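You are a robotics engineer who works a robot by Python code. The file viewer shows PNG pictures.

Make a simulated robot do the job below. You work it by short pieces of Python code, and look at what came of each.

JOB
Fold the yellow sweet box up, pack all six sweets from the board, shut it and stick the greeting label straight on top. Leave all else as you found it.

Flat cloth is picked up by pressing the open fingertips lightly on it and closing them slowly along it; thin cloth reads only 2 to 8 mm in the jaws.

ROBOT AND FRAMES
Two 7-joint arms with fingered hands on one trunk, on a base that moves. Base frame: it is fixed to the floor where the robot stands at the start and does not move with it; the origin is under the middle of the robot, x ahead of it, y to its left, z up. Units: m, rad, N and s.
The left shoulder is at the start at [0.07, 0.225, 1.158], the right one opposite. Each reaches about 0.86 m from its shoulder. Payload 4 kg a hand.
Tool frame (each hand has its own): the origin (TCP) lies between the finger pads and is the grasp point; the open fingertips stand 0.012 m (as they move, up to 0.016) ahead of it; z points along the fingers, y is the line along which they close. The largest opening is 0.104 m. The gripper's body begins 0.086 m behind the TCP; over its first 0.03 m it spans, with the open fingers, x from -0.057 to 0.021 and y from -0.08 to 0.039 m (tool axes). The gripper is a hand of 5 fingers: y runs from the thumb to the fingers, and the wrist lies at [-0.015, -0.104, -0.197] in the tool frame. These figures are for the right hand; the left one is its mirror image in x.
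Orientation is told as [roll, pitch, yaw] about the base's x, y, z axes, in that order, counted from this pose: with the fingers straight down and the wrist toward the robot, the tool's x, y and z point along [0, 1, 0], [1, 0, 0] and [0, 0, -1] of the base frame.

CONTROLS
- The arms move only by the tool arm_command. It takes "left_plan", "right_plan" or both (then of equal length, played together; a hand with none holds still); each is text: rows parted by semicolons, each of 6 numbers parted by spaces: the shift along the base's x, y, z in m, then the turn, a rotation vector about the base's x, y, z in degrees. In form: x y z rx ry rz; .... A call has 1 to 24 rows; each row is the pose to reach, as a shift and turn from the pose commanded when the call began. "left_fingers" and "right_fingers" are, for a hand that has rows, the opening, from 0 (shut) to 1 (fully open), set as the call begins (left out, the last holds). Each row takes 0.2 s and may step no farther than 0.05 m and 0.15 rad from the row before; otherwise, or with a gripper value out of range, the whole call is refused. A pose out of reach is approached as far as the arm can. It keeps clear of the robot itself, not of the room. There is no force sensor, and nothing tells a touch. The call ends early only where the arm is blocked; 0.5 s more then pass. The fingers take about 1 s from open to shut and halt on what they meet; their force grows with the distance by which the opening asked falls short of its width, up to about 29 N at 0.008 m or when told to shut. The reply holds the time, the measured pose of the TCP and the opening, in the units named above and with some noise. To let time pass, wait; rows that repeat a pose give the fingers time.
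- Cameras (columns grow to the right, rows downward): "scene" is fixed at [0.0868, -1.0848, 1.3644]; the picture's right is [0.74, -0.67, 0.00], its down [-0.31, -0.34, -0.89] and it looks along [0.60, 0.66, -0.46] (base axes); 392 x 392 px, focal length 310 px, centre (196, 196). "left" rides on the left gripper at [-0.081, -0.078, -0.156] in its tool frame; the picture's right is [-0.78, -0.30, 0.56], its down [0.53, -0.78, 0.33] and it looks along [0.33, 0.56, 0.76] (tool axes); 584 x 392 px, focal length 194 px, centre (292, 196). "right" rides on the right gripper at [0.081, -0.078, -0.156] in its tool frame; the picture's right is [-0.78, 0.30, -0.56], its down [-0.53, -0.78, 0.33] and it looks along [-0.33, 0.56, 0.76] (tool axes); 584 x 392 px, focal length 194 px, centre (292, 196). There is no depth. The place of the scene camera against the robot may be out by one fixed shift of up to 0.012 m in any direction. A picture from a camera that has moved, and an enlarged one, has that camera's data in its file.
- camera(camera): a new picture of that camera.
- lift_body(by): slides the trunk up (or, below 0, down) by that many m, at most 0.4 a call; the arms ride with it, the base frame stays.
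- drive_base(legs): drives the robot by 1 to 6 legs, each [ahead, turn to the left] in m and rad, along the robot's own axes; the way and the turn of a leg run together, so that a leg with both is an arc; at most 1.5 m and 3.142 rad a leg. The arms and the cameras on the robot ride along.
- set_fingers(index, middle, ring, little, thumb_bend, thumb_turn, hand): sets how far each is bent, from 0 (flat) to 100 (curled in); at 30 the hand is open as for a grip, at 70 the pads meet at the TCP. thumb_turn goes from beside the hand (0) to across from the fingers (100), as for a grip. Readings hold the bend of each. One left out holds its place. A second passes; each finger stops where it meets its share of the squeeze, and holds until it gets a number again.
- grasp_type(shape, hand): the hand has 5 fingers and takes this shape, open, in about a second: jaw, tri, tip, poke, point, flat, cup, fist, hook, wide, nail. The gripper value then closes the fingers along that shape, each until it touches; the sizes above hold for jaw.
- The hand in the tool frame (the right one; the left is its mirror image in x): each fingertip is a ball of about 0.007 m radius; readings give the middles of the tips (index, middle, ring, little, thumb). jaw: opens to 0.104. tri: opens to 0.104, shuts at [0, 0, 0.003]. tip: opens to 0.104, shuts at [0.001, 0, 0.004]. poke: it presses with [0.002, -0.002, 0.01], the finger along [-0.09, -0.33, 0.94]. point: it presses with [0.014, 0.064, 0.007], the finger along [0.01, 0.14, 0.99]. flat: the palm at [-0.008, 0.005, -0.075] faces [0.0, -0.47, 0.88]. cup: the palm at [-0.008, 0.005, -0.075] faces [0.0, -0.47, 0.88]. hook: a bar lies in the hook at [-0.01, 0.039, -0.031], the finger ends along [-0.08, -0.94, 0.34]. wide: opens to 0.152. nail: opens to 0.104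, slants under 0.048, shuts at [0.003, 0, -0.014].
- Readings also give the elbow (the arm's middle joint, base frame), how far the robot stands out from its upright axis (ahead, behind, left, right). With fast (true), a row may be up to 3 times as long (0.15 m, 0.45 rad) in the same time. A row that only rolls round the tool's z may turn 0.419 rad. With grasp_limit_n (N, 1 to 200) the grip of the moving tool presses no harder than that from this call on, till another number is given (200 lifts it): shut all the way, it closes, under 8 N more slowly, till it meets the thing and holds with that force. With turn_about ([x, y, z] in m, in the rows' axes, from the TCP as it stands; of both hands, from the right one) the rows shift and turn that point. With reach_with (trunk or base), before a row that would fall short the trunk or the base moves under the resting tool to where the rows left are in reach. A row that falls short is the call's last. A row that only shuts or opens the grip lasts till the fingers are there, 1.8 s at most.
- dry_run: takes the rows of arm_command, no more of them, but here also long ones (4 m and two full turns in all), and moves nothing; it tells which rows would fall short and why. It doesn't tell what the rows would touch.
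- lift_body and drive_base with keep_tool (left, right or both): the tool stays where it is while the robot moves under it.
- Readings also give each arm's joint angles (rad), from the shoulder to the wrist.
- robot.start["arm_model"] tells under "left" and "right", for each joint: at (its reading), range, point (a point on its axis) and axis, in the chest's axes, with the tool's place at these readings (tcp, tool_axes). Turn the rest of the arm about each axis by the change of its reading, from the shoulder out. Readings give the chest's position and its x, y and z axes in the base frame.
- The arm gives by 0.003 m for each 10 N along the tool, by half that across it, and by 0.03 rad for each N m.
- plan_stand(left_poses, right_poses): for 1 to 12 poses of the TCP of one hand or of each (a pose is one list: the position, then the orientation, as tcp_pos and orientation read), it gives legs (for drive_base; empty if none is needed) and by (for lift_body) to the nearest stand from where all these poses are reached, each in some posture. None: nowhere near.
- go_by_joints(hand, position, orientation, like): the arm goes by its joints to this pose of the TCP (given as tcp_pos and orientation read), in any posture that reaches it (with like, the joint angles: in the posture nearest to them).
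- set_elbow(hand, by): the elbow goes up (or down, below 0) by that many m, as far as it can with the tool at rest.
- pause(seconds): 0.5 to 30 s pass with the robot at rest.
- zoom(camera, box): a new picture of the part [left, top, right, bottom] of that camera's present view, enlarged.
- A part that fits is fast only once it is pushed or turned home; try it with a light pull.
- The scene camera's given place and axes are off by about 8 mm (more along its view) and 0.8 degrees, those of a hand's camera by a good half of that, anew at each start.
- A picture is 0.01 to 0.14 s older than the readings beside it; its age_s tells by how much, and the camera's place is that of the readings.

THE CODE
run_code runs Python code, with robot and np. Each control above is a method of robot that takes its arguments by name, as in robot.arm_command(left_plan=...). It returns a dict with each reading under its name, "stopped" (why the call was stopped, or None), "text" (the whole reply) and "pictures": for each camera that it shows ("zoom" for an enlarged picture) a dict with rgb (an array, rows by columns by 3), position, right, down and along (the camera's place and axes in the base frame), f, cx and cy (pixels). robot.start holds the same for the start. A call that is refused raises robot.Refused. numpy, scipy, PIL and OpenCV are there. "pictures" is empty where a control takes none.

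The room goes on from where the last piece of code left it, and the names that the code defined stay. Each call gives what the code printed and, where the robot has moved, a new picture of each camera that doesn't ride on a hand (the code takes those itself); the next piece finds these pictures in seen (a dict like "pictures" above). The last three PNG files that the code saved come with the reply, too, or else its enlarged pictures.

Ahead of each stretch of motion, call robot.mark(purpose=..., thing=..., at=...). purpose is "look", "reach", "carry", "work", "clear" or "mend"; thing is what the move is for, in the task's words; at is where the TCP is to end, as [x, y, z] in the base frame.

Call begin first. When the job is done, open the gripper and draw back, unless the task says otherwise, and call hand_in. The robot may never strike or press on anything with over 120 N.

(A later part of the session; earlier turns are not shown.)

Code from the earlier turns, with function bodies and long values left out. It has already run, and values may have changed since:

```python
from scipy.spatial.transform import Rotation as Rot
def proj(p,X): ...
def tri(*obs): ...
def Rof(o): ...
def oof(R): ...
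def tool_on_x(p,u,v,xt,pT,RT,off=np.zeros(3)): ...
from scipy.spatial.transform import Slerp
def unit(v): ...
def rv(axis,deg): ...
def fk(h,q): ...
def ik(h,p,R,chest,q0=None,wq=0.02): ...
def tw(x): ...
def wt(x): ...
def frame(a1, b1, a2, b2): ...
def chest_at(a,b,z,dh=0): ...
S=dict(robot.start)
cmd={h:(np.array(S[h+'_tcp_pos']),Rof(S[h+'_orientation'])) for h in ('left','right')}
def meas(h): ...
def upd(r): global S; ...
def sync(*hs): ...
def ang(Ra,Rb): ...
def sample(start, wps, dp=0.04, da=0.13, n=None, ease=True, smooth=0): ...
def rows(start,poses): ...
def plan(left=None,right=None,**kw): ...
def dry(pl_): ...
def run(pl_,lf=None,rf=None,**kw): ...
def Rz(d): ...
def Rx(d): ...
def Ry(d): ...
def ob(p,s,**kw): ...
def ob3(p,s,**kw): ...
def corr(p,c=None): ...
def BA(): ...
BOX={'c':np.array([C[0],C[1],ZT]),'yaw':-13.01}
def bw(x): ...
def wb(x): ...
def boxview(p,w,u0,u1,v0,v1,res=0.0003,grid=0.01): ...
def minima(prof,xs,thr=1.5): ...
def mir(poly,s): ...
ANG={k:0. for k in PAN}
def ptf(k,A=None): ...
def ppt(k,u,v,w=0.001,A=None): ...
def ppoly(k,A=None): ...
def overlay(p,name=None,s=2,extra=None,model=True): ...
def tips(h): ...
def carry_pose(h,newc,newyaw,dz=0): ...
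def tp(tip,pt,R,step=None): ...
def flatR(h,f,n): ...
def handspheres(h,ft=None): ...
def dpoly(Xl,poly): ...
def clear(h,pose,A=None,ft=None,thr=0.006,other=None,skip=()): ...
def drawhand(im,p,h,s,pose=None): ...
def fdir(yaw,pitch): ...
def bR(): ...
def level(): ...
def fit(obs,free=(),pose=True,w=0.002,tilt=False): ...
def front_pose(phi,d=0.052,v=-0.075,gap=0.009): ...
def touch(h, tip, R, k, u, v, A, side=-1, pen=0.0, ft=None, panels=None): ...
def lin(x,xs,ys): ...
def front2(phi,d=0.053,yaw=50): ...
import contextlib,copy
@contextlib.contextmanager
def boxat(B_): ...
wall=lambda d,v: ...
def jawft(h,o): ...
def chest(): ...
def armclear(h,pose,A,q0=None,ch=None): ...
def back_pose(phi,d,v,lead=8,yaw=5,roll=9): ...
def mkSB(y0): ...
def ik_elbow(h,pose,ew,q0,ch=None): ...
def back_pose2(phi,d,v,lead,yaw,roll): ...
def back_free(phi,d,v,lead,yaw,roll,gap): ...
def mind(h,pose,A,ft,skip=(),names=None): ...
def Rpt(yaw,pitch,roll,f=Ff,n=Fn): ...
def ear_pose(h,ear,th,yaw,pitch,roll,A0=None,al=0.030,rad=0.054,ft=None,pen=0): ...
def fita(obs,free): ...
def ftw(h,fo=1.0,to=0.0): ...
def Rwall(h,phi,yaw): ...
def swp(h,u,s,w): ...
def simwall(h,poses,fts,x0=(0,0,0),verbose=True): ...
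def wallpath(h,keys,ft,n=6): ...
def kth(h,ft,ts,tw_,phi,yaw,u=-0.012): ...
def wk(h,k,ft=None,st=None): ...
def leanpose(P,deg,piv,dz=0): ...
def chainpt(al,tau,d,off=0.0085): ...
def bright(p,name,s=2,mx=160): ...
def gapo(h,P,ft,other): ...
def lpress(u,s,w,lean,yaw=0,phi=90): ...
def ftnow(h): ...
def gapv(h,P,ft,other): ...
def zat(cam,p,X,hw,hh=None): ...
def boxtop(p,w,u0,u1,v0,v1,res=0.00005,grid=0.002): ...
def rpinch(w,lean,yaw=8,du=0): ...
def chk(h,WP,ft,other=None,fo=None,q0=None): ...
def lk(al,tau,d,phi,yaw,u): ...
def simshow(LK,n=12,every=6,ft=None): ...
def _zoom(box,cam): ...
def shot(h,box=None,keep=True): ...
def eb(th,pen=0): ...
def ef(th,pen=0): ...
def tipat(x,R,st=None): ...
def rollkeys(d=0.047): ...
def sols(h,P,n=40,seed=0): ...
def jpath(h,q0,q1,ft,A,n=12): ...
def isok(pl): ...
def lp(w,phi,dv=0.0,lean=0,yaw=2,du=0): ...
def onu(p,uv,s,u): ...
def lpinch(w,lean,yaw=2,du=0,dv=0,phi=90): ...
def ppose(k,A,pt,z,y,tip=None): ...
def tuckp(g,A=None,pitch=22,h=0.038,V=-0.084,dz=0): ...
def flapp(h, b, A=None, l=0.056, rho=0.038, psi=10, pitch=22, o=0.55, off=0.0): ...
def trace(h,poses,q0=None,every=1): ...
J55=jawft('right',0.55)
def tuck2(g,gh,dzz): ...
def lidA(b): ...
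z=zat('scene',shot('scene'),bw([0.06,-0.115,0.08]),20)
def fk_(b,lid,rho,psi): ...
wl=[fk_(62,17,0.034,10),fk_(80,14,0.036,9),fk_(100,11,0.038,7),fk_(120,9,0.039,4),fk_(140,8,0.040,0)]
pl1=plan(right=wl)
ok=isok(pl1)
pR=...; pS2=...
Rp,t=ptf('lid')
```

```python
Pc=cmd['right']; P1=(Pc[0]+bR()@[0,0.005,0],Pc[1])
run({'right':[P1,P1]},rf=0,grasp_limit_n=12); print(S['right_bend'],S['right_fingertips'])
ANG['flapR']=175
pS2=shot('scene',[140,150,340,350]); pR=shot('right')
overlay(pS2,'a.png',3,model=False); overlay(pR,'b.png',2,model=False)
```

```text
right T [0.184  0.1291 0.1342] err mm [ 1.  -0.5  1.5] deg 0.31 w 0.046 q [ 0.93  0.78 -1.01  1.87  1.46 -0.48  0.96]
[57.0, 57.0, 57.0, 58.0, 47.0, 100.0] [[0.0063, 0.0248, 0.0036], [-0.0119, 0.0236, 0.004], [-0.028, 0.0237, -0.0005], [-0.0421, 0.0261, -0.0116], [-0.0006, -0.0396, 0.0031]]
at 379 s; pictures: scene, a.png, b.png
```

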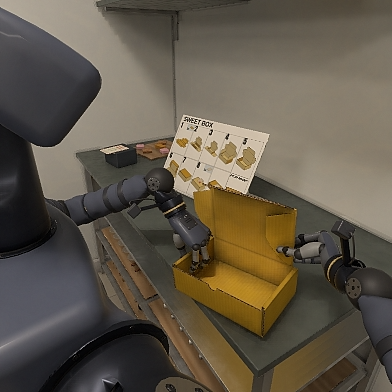

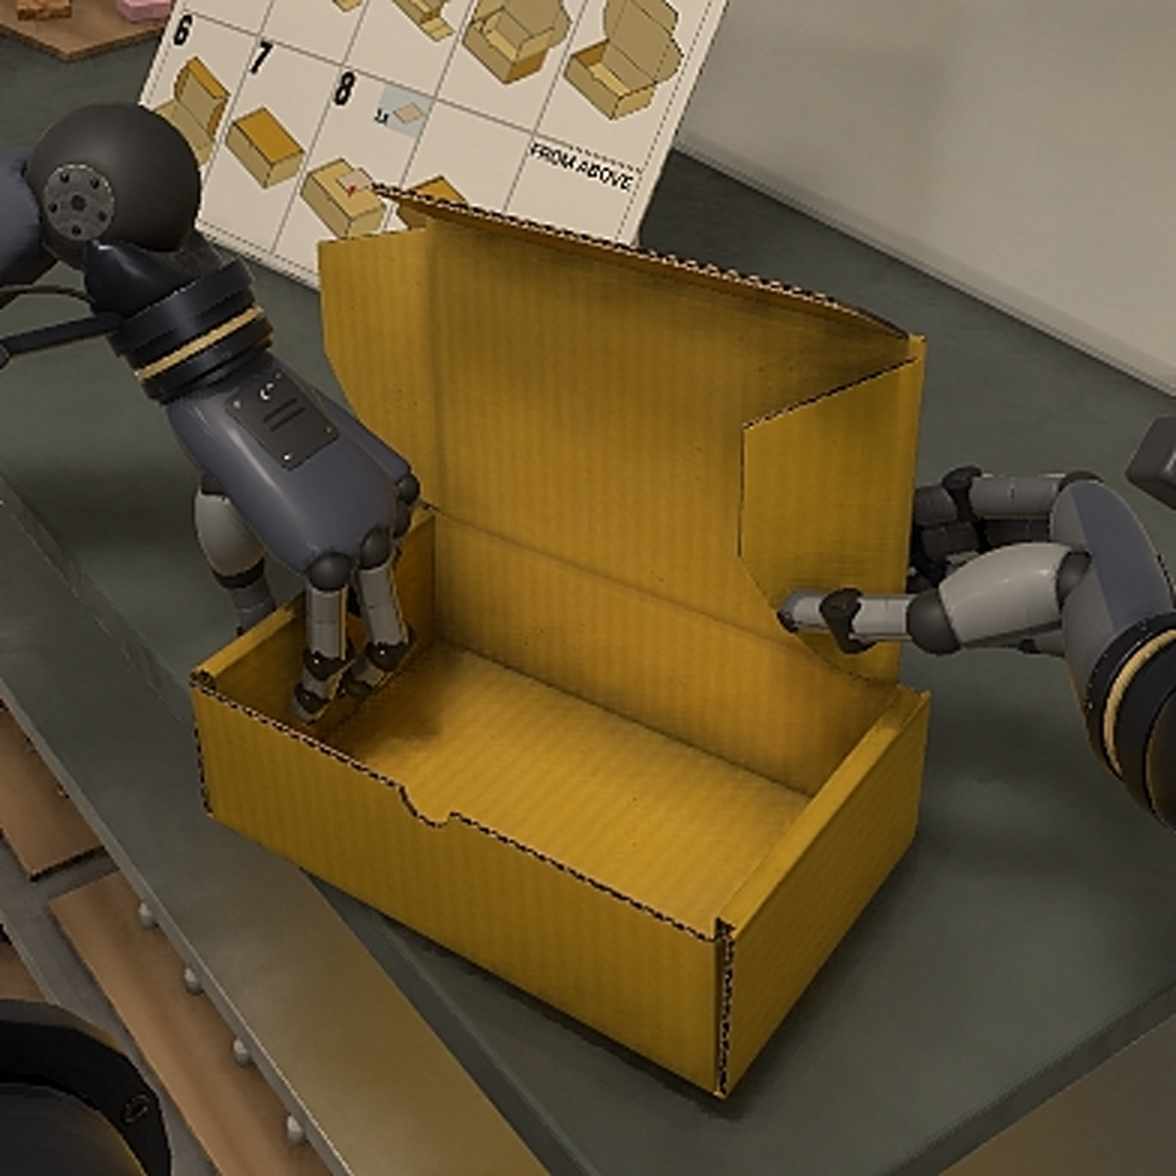

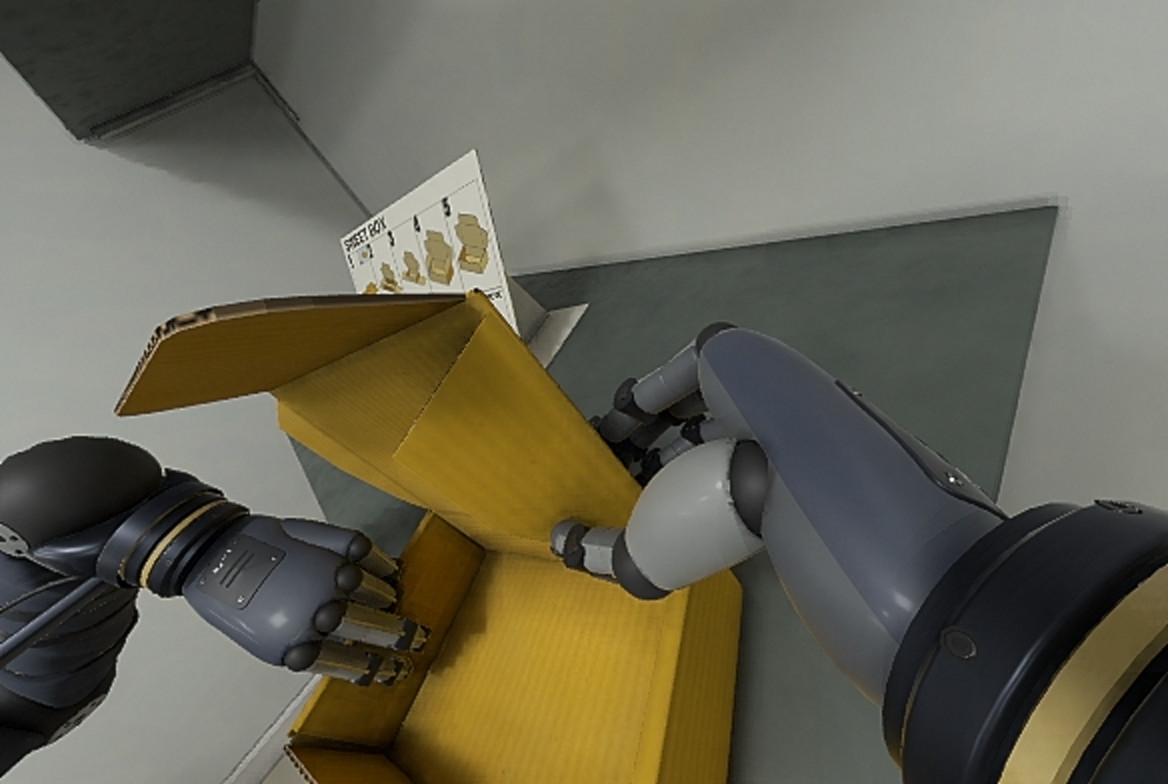

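```python
print(ftnow('right')[1]); print(S['text'][:0])
z=zat('scene',shot('scene'),meas('right')[0],32); bright(z,'a.png',2.5)
z=zat('right',pR,meas('right')[0],66,44); bright(z,'b.png',2)
fit([(pS2,3,{'flapL':(318,243),'lidRf':(922,339),'flapR':(744,427),'flapR2':(739,552),'frontR':(717,937),'cutFR':(722,1099),'frontL':(192,680),'cutFL':(205,810),'notch':(437,826)}),(pR,2,{'lidRf':(476,291),'flapR':(394,457),'frontL':(286,744),'lidLf':(272,390)})],free=['front','back','lid','flapR'],tilt=True)
Rp,t=ptf('flapR'); print(np.round((wb(tips('right'))-t)@Rp-[0.1472,-0.107,0],4)[4])
Rp,t=ptf('lid'); print(np.round((wb(tips('right'))-t)@Rp-[0.1472,-0.107,0],4)); print(clear('right',meas('right'),ANG,thr=0.02))
```

```text
[[ 0.0064 -0.0027  0.0016]
 [-0.0096 -0.0019  0.0026]
 [-0.0258 -0.0017 -0.0016]
 [-0.0405  0.001  -0.0124]
 [ 0.0013 -0.0198  0.0012]]

box in table [0.0824 0.1796 0.0043] yaw rel 19.67 tilt [-3.8  0.6  0. ] {'front': 85.4, 'back': 89.0, 'lid': 1.5, 'flapR': 136.5} res mm [('flapL', 0.6), ('lidRf', 0.8), ('flapR', 2.9), ('flapR2', 0.6), ('frontR', 0.8), ('cutFR', 3.8), ('frontL', 1.8), ('cutFL', 3.9), ('notch', 3.4), ('lidRf', 1.1), ('flapR', 0.4), ('frontL', 1.3), ('lidLf', 1.3)]
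[ 0.0478 -0.0414 -0.0133]
[[ 0.0595  0.022  -0.0238]
 [ 0.0422  0.0163 -0.024 ]
 [ 0.0286  0.0066 -0.0251]
 [ 0.0193 -0.0087 -0.028 ]
 [ 0.0478  0.0202  0.0399]]
ind-lid 16, thumb-flapR 6
at 379 s; pictures: scene, a.png, b.png
```

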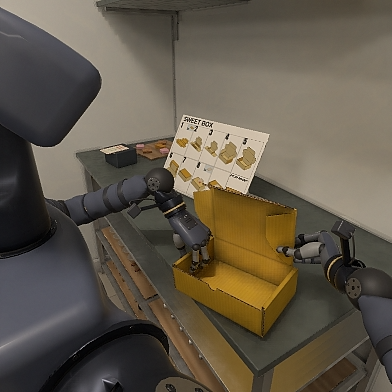

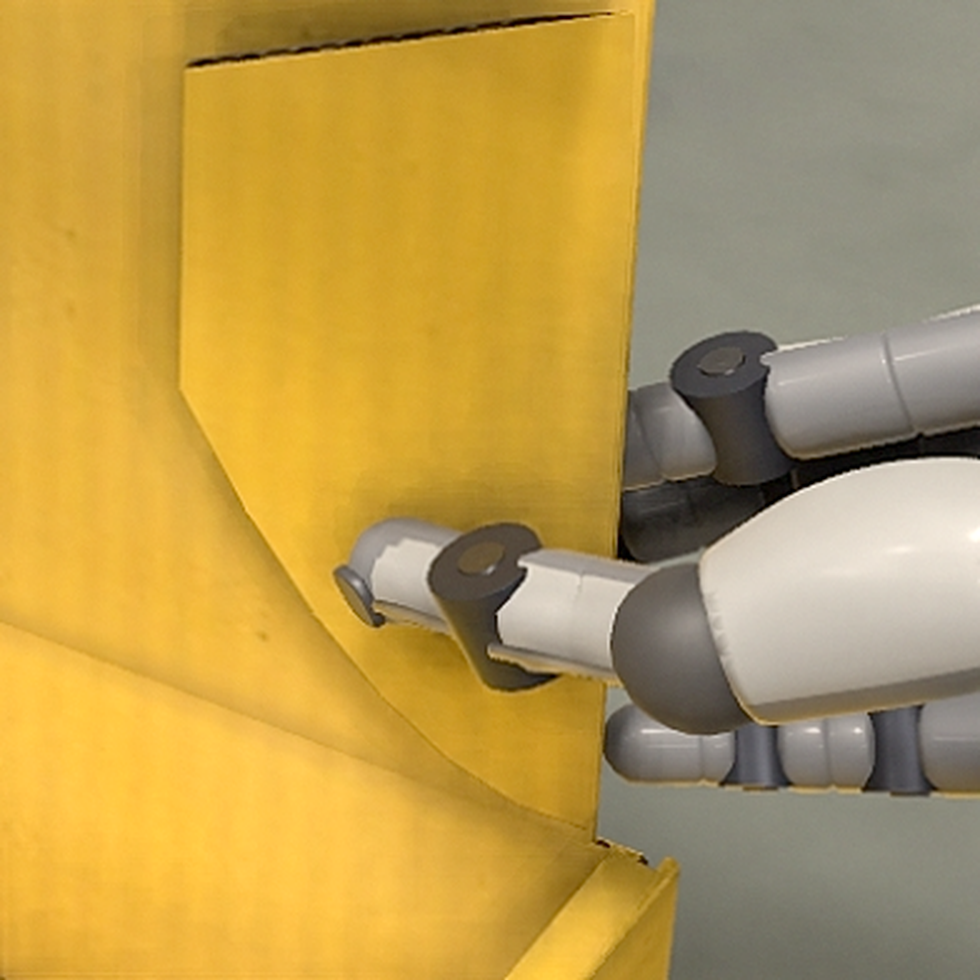

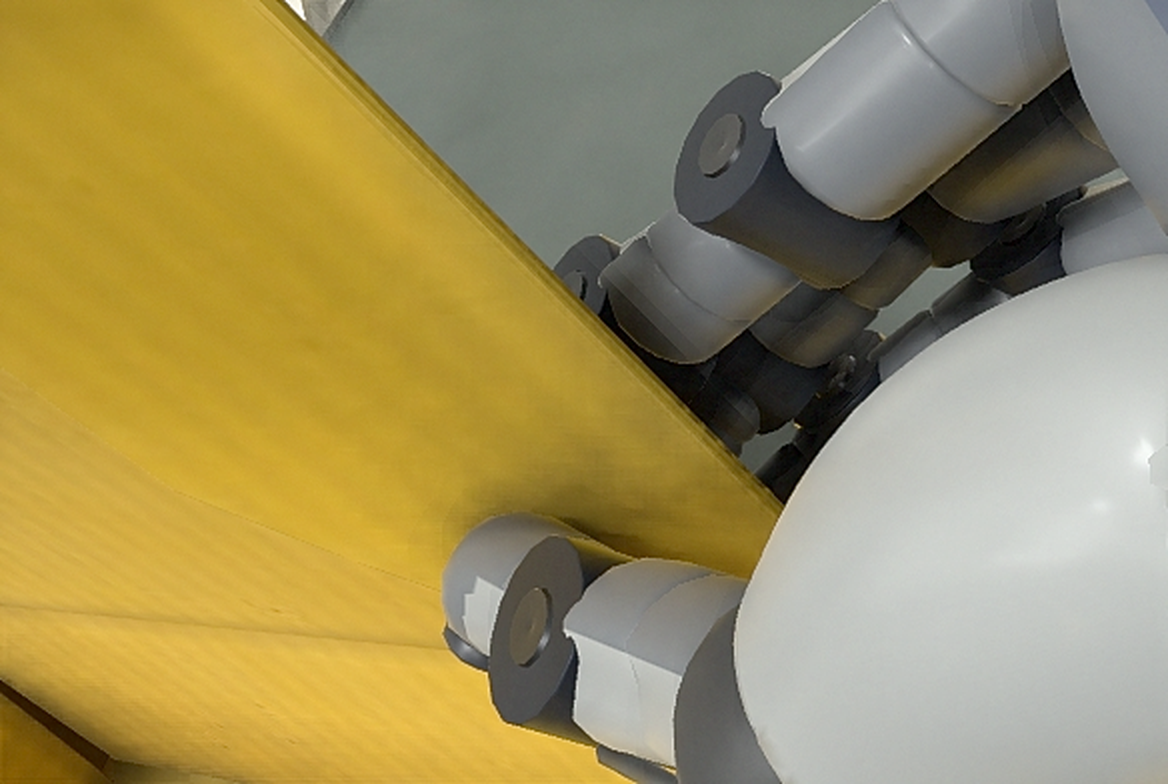

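```python
pS2=shot('scene',[140,150,340,350]); overlay(pS2,'c.png',3,model=False)
BOX.update(c=tw([0.0832,0.1772,0.001]),yaw=19.3-9.95,tilt=np.array([-0.7,0,0])); ANG.update(back=87,lid=8,flapR=88,tuck=52)
Pc=cmd['right']
def wallp(h,u,w,lean=8,yaw=0,s=0.0037):
    R=rv(bR()@np.array([0,-1.,0]),lean)@Rwall(h,90,yaw); return (swp(h,u,s,w),R)
PW=wallp('right',-0.04,0.04); PWa=wallp('right',-0.05,0.10)
sl=Slerp([0,1],Rot.from_matrix([Pc[1],PW[1]]))
wl=[(Pc[0]+bR()@[-0.006,-0.012,0.003],Pc[1],0.012),(Pc[0]+bR()@[-0.008,-0.06,0.01],Pc[1],0.025),(bw([0.03,-0.19,0.14]),sl(0.3).as_matrix()),(bw([-0.035,-0.165,0.13]),sl(0.7).as_matrix()),PWa]
pl1=plan(right=wl,da=0.145)
J4=jawft('right',0.45)
for P in pl1['right']: print(np.round(wb(P[0]),3),clear('right',P,ANG,J4,thr=0.008))
print(clear('right',PW,ANG,J4,thr=0.012),'|',clear('right',PW,ANG,jawft('right',0.07),thr=0.012))
ok=isok({'right':pl1['right']+[PW]}); print(ok)
```

```text
[ 0.076 -0.084  0.132] thumb-flapR -8
[ 0.072 -0.099  0.135] thumb-flapR -6
[ 0.071 -0.122  0.138] thumb-flapR 3
[ 0.068 -0.143  0.141] 
[ 0.058 -0.155  0.141] 
[ 0.048 -0.167  0.14 ] 
[ 0.038 -0.179  0.14 ] 
[ 0.028 -0.189  0.14 ] 
[ 0.017 -0.185  0.138] 
[ 0.005 -0.18   0.136] 
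[-0.007 -0.176  0.134] 
[-0.019 -0.171  0.132] 
[-0.031 -0.167  0.131] 
[-0.037 -0.157  0.125] 
[-0.041 -0.145  0.118] ring1-flapR 1
[-0.045 -0.133  0.111] lit1-flapR -1
[-0.048 -0.12   0.104] 
[-0.05  -0.114  0.1  ] 
palm-flapR 10 | ind-earFR 3, lit-earBR 7, thumb-outR -1, lit-topR 8, ind-inR -1, palm-flapR 10
(True, 'every row is in reach')
at 379 s; pictures: scene, c.png
```

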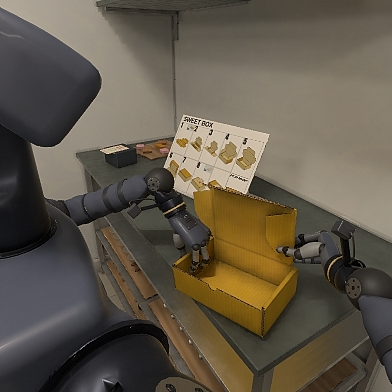

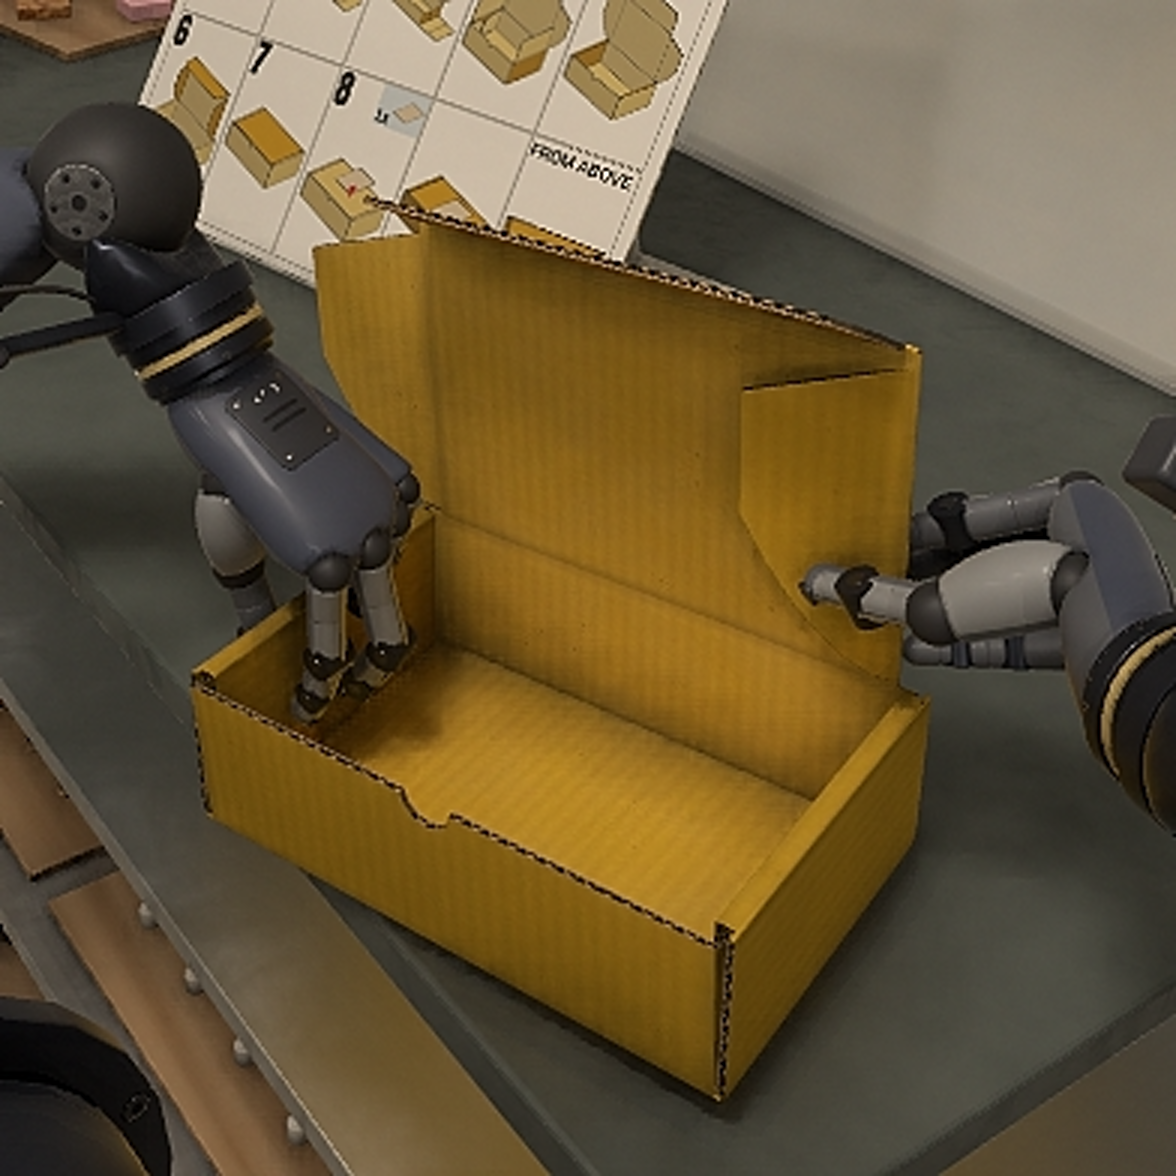

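```python
pR=shot('right'); overlay(pR,'a.png',2,model=False)
Bs=copy.deepcopy(BOX); As=dict(ANG); ANG['flapR']=170
fit([(pS2,3,{'flapL':(315,249),'lidRf':(919,349),'flapR':(742,391),'flapR2':(741,514),'frontR':(717,942),'cutFR':(722,1102),'frontL':(192,680),'cutFL':(205,810),'notch':(437,827),'cutLidR':(903,688)})],free=['front','back','lid','flapR'],tilt=True)
BOX.update(Bs); ANG.update(As)
```

```text
box in table [0.0795 0.1737 0.0095] yaw rel 18.86 tilt [-3.9  0.9  0. ] {'front': 84.9, 'back': 89.0, 'lid': 5.9, 'flapR': 166.0} res mm [('flapL', 1.3), ('lidRf', 1.1), ('flapR', 0.6), ('flapR2', 0.4), ('frontR', 0.9), ('cutFR', 2.7), ('frontL', 0.6), ('cutFL', 3.2), ('notch', 3.7), ('cutLidR', 0.5)]
at 379 s; pictures: a.png
```

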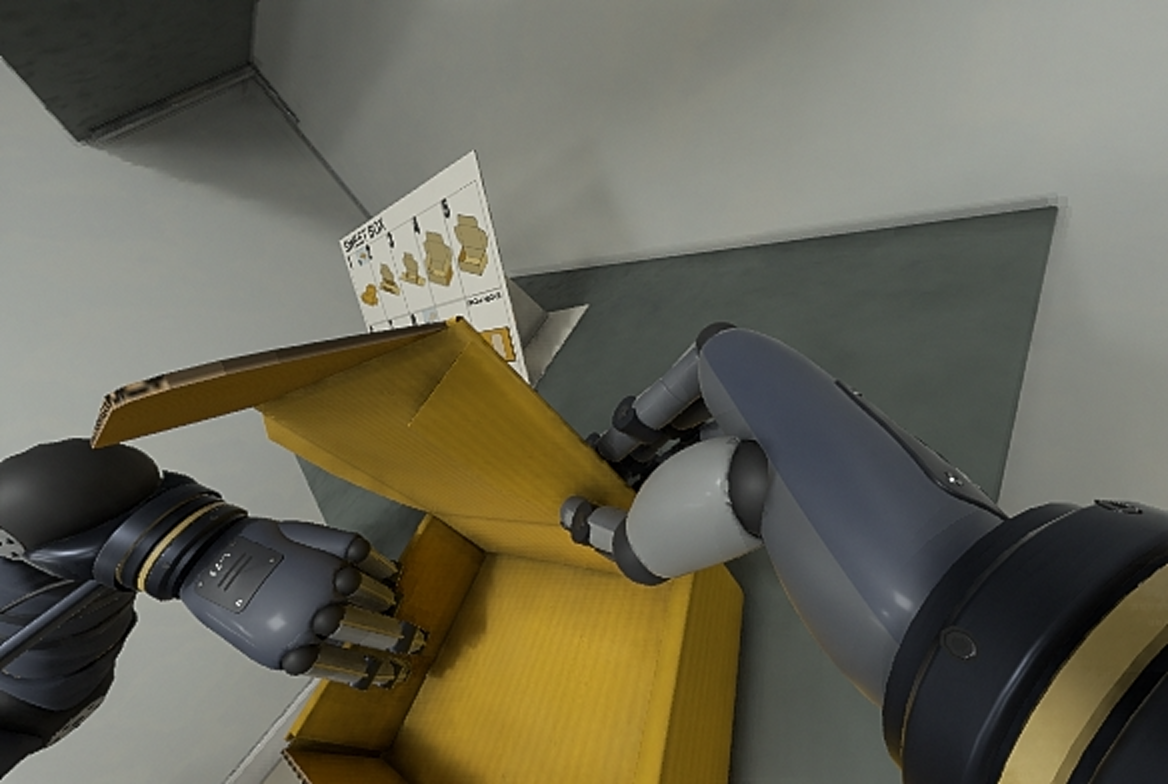

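```python
run({'right':[cmd['right']]},rf=0,grasp_limit_n=25); print(S['right_bend'],S['right_fingertips']); print(ftnow('right')[1])
pS2=shot('scene',[140,150,340,350]); overlay(pS2,'a.png',3,model=False)
```

```text
right T [0.1845 0.1295 0.1342] err mm [ 1.5 -0.1  1.5] deg 0.23 w 0.0015 q [ 0.93  0.78 -1.02  1.87  1.45 -0.48  0.96]
[72.0, 72.0, 72.0, 72.0, 62.0, 100.0] [[0.0053, -0.0034, 0.0022], [-0.0101, -0.0014, 0.003], [-0.0271, -0.0021, -0.0001], [-0.0418, 0.001, -0.0123], [-0.0003, -0.02, 0.0027]]
[[ 0.0064 -0.0027  0.0016]
 [-0.0087 -0.0018  0.0022]
 [-0.0263 -0.0016 -0.0003]
 [-0.0405  0.001  -0.0124]
 [ 0.0015 -0.0187  0.002 ]]
at 380 s; pictures: scene, a.png
```

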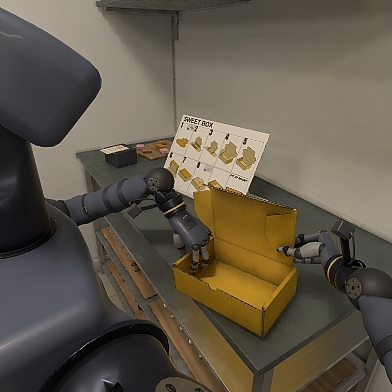

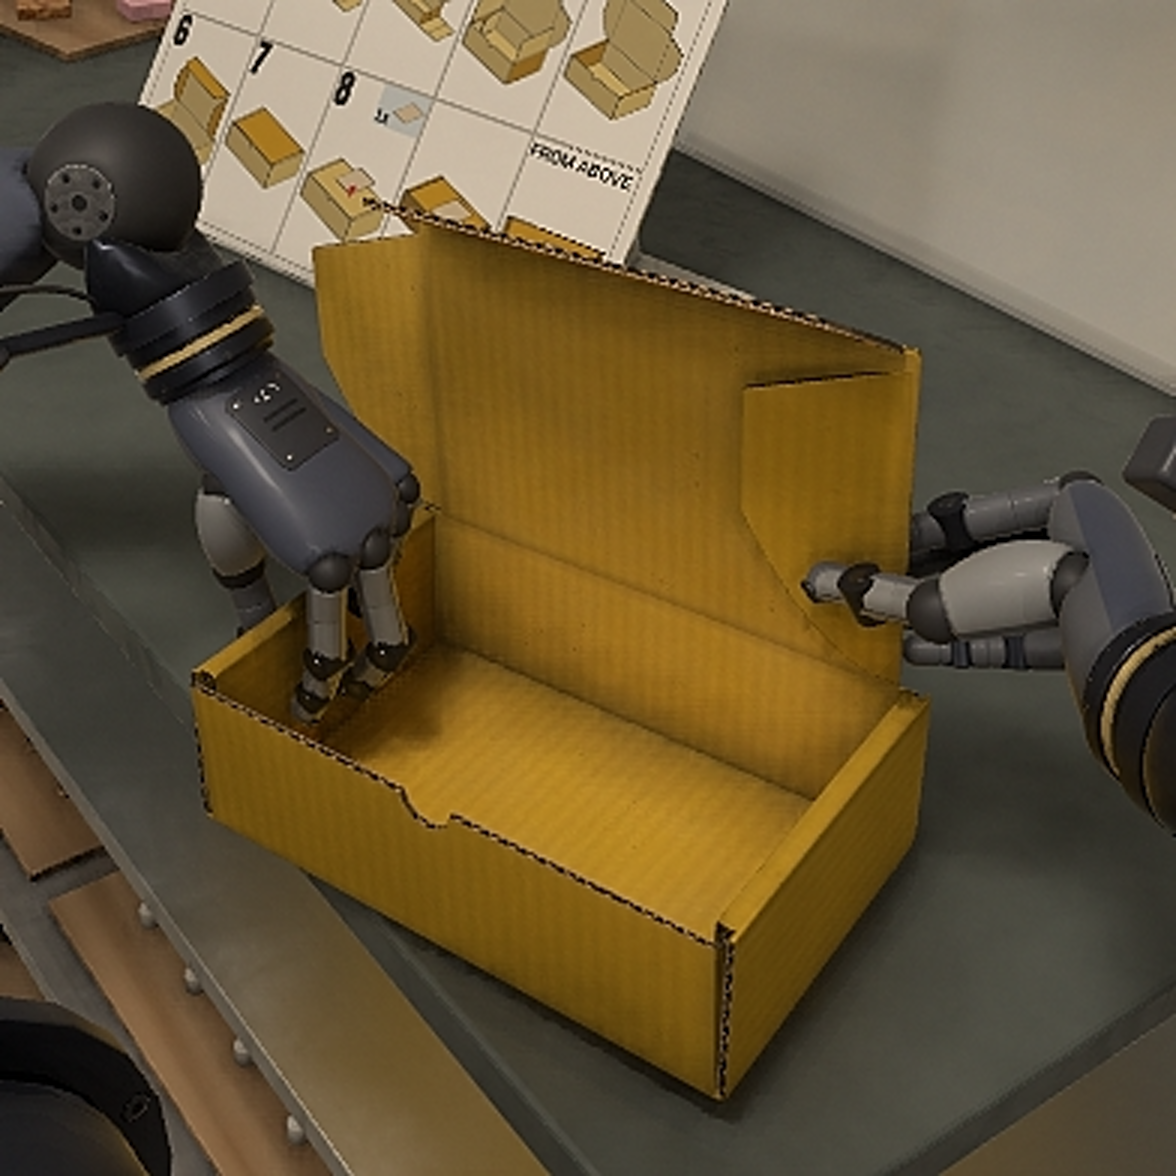

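```python
wl=[(Pc[0]+bR()@[-0.006,-0.012,0.003],Pc[1],0.012),(Pc[0]+bR()@[-0.008,-0.06,0.01],Pc[1],0.025),(bw([0.02,-0.19,0.14]),sl(0.35).as_matrix()),(bw([-0.045,-0.165,0.128]),sl(0.8).as_matrix()),PWa]
pl1=plan(right=wl,da=0.145); pl1={'right':[Pc]+pl1['right']}
cs=[clear('right',P,ANG,J55,thr=0.004) for P in pl1['right'][5:]]; print(cs); ok=isok(pl1); print(ok)
if ok[0] and not any(cs):
    robot.mark(purpose='reach',thing='right side wall of the sweet box',at=[float(x) for x in PW[0]])
    run(pl1,rf=0.5)
    pS2=shot('scene',[140,150,340,350]); pR=shot('right'); pL=shot('left')
    overlay(pS2,'a.png',3); overlay(pR,'b.png',2); overlay(pL,'c.png',2)
```

```text
['', '', '', '', '', '', '', '', '', '', '', 'lit1-flapR 1', '', '']
(True, 'every row is in reach')
at 380 s; pictures: scene
```

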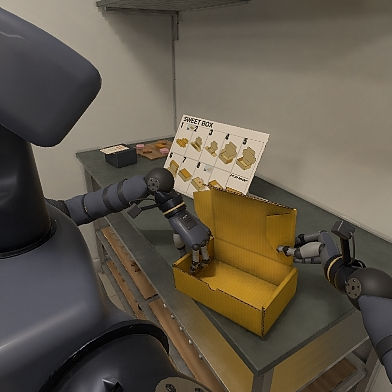

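```python
PWa=wallp('right',-0.056,0.10)
wl=[(Pc[0]+bR()@[-0.006,-0.012,0.003],Pc[1],0.012),(Pc[0]+bR()@[-0.008,-0.06,0.01],Pc[1],0.025),(bw([0.015,-0.19,0.14]),sl(0.35).as_matrix()),(bw([-0.06,-0.165,0.125]),sl(0.8).as_matrix()),PWa]
pl1=plan(right=wl,da=0.145); pl1={'right':[Pc]+pl1['right']}
cs=[clear('right',P,ANG,J55,thr=0.006) for P in pl1['right'][5:]]; print(cs); ok=isok(pl1); print(ok)
if ok[0] and not any(cs):
    robot.mark(purpose='reach',thing='right side wall of the sweet box',at=[float(x) for x in PW[0]])
    run(pl1,rf=0.5)
    pS2=shot('scene',[140,150,340,350]); pR=shot('right'); pL=shot('left')
    overlay(pS2,'a.png',3); overlay(pR,'b.png',2); overlay(pL,'c.png',2)
```

```text
['', '', '', '', '', '', '', '', '', '', '', '', '', '']
(True, 'every row is in reach')
right T [0.0691 0.0528 0.1033] err mm [1.4 0.9 0.9] deg 0.65 w 0.0525 q [ 1.14  0.72 -0.97  2.07  1.63 -1.37 -0.57]
at 389 s; pictures: scene, a.png, b.png, c.png
```

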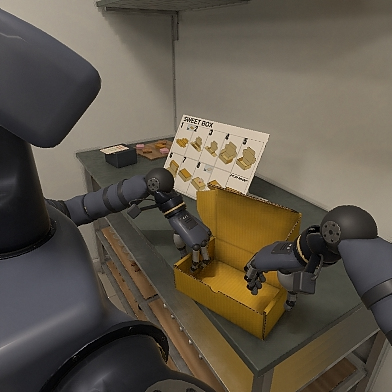

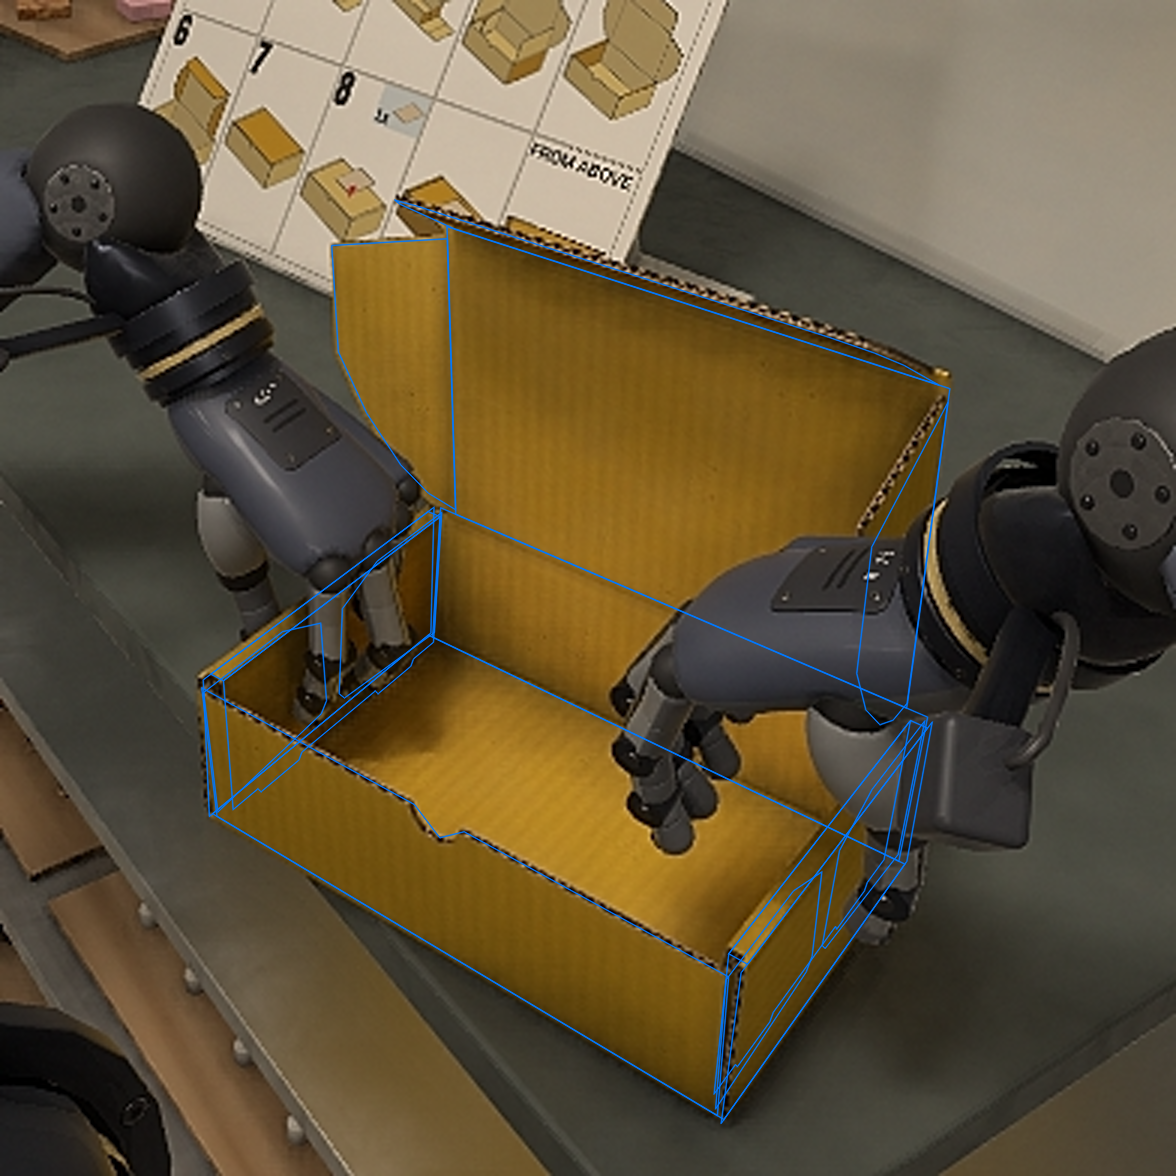

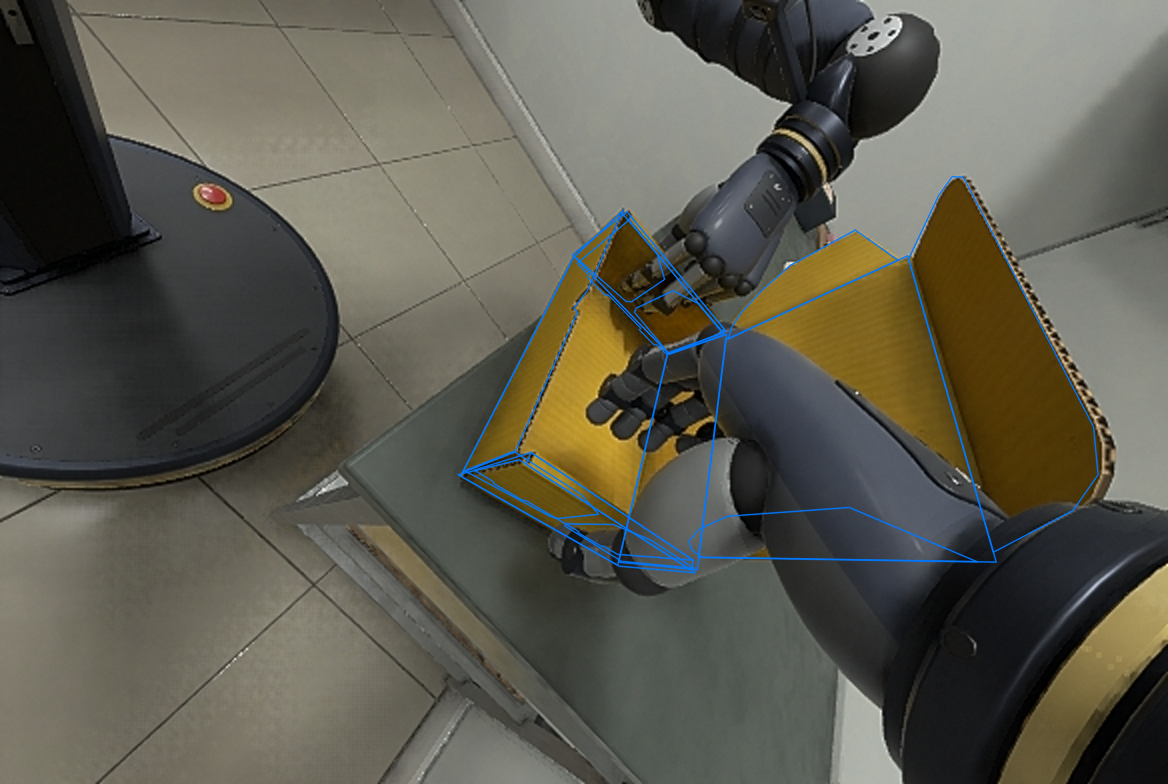

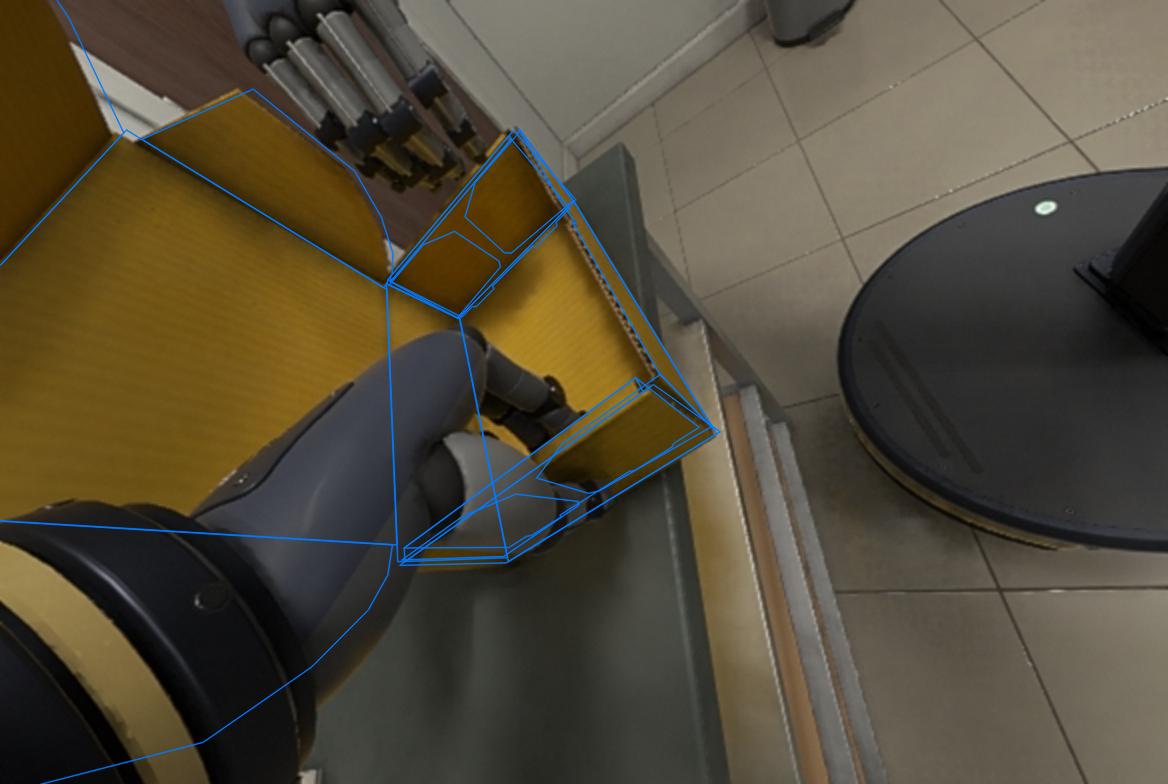

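```python
ANG['flapR']=92; level()
PW=wallp('right',-0.04,0.042)
pl1=plan(right=[wallp('right',-0.046,0.07),PW],dp=0.025)
cs=[clear('right',P,ANG,jawft('right',0.3),thr=0.004) for P in pl1['right']]; print(cs)
if not any(cs):
    run(pl1,rf=0.25)
    run({'right':[cmd['right']]},rf=0,grasp_limit_n=200); print(S['right_bend'],np.round(wb(tips('right')),4))
    # right presses down while the left takes its load off
    PWd=wallp('right',-0.04,0.033); PLu=(meas('left')[0]+[0,0,0.002],cmd['left'][1])
    robot.mark(purpose='clear',thing='left side wall of the sweet box',at=[float(x) for x in bw([-0.03,0.13,0.11])])
    run(plan(left=[PLu+(0.01,)],right=[PWd+(0.01,)]))
    upd(robot.set_fingers(index=45,middle=45,thumb_bend=45,hand='left')); print(S['left_bend'],np.round(wb(tips('left')),4))
    pS2=shot('scene',[140,150,340,350]); pR=shot('right'); zR=zat('right',pR,bw([0,0.11,0.02]),45,30)
    overlay(pS2,'a.png',3); overlay(pR,'b.png',2); bright(zR,'c.png',2,mx=130)
```

```text
['', '', '', '']
right T [0.0838 0.0559 0.0425] err mm [ 0.6 -0.2  0.5] deg 0.59 w 0.026 q [ 1.02  0.72 -1.02  2.    1.54 -1.29 -0.68]
right T [0.0839 0.0566 0.0427] err mm [0.6 0.5 0.7] deg 0.44 w 0.0048 q [ 1.02  0.72 -1.02  2.    1.54 -1.29 -0.68]
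[68.0, 69.0, 69.0, 70.0, 66.0, 100.0] [[-0.0442 -0.1064  0.037 ]
 [-0.0282 -0.1048  0.0411]
 [-0.0111 -0.1052  0.0464]
 [ 0.0016 -0.1067  0.0608]
 [-0.0383 -0.1269  0.0398]]
left T [0.0233 0.2796 0.0379] err mm [-1.4  1.9 -1.8] deg 0.88 w 0.0068 q [ 0.61  0.89 -0.53  2.17  1.48 -1.44 -0.46]
right T [0.0848 0.0577 0.0383] err mm [1.6 1.6 5.3] deg 0.47 w 0.0014 q [ 1.01  0.72 -1.02  2.    1.54 -1.28 -0.7 ]
[45.0, 45.0, 100.0, 100.0, 45.0, 99.0] [[-0.029   0.0744  0.0361]
 [-0.0117  0.0742  0.0368]
 [ 0.0025  0.1238  0.1025]
 [ 0.0139  0.1235  0.1076]
 [-0.0208  0.1547  0.0366]]
at 394 s; pictures: scene, a.png, b.png, c.png
```

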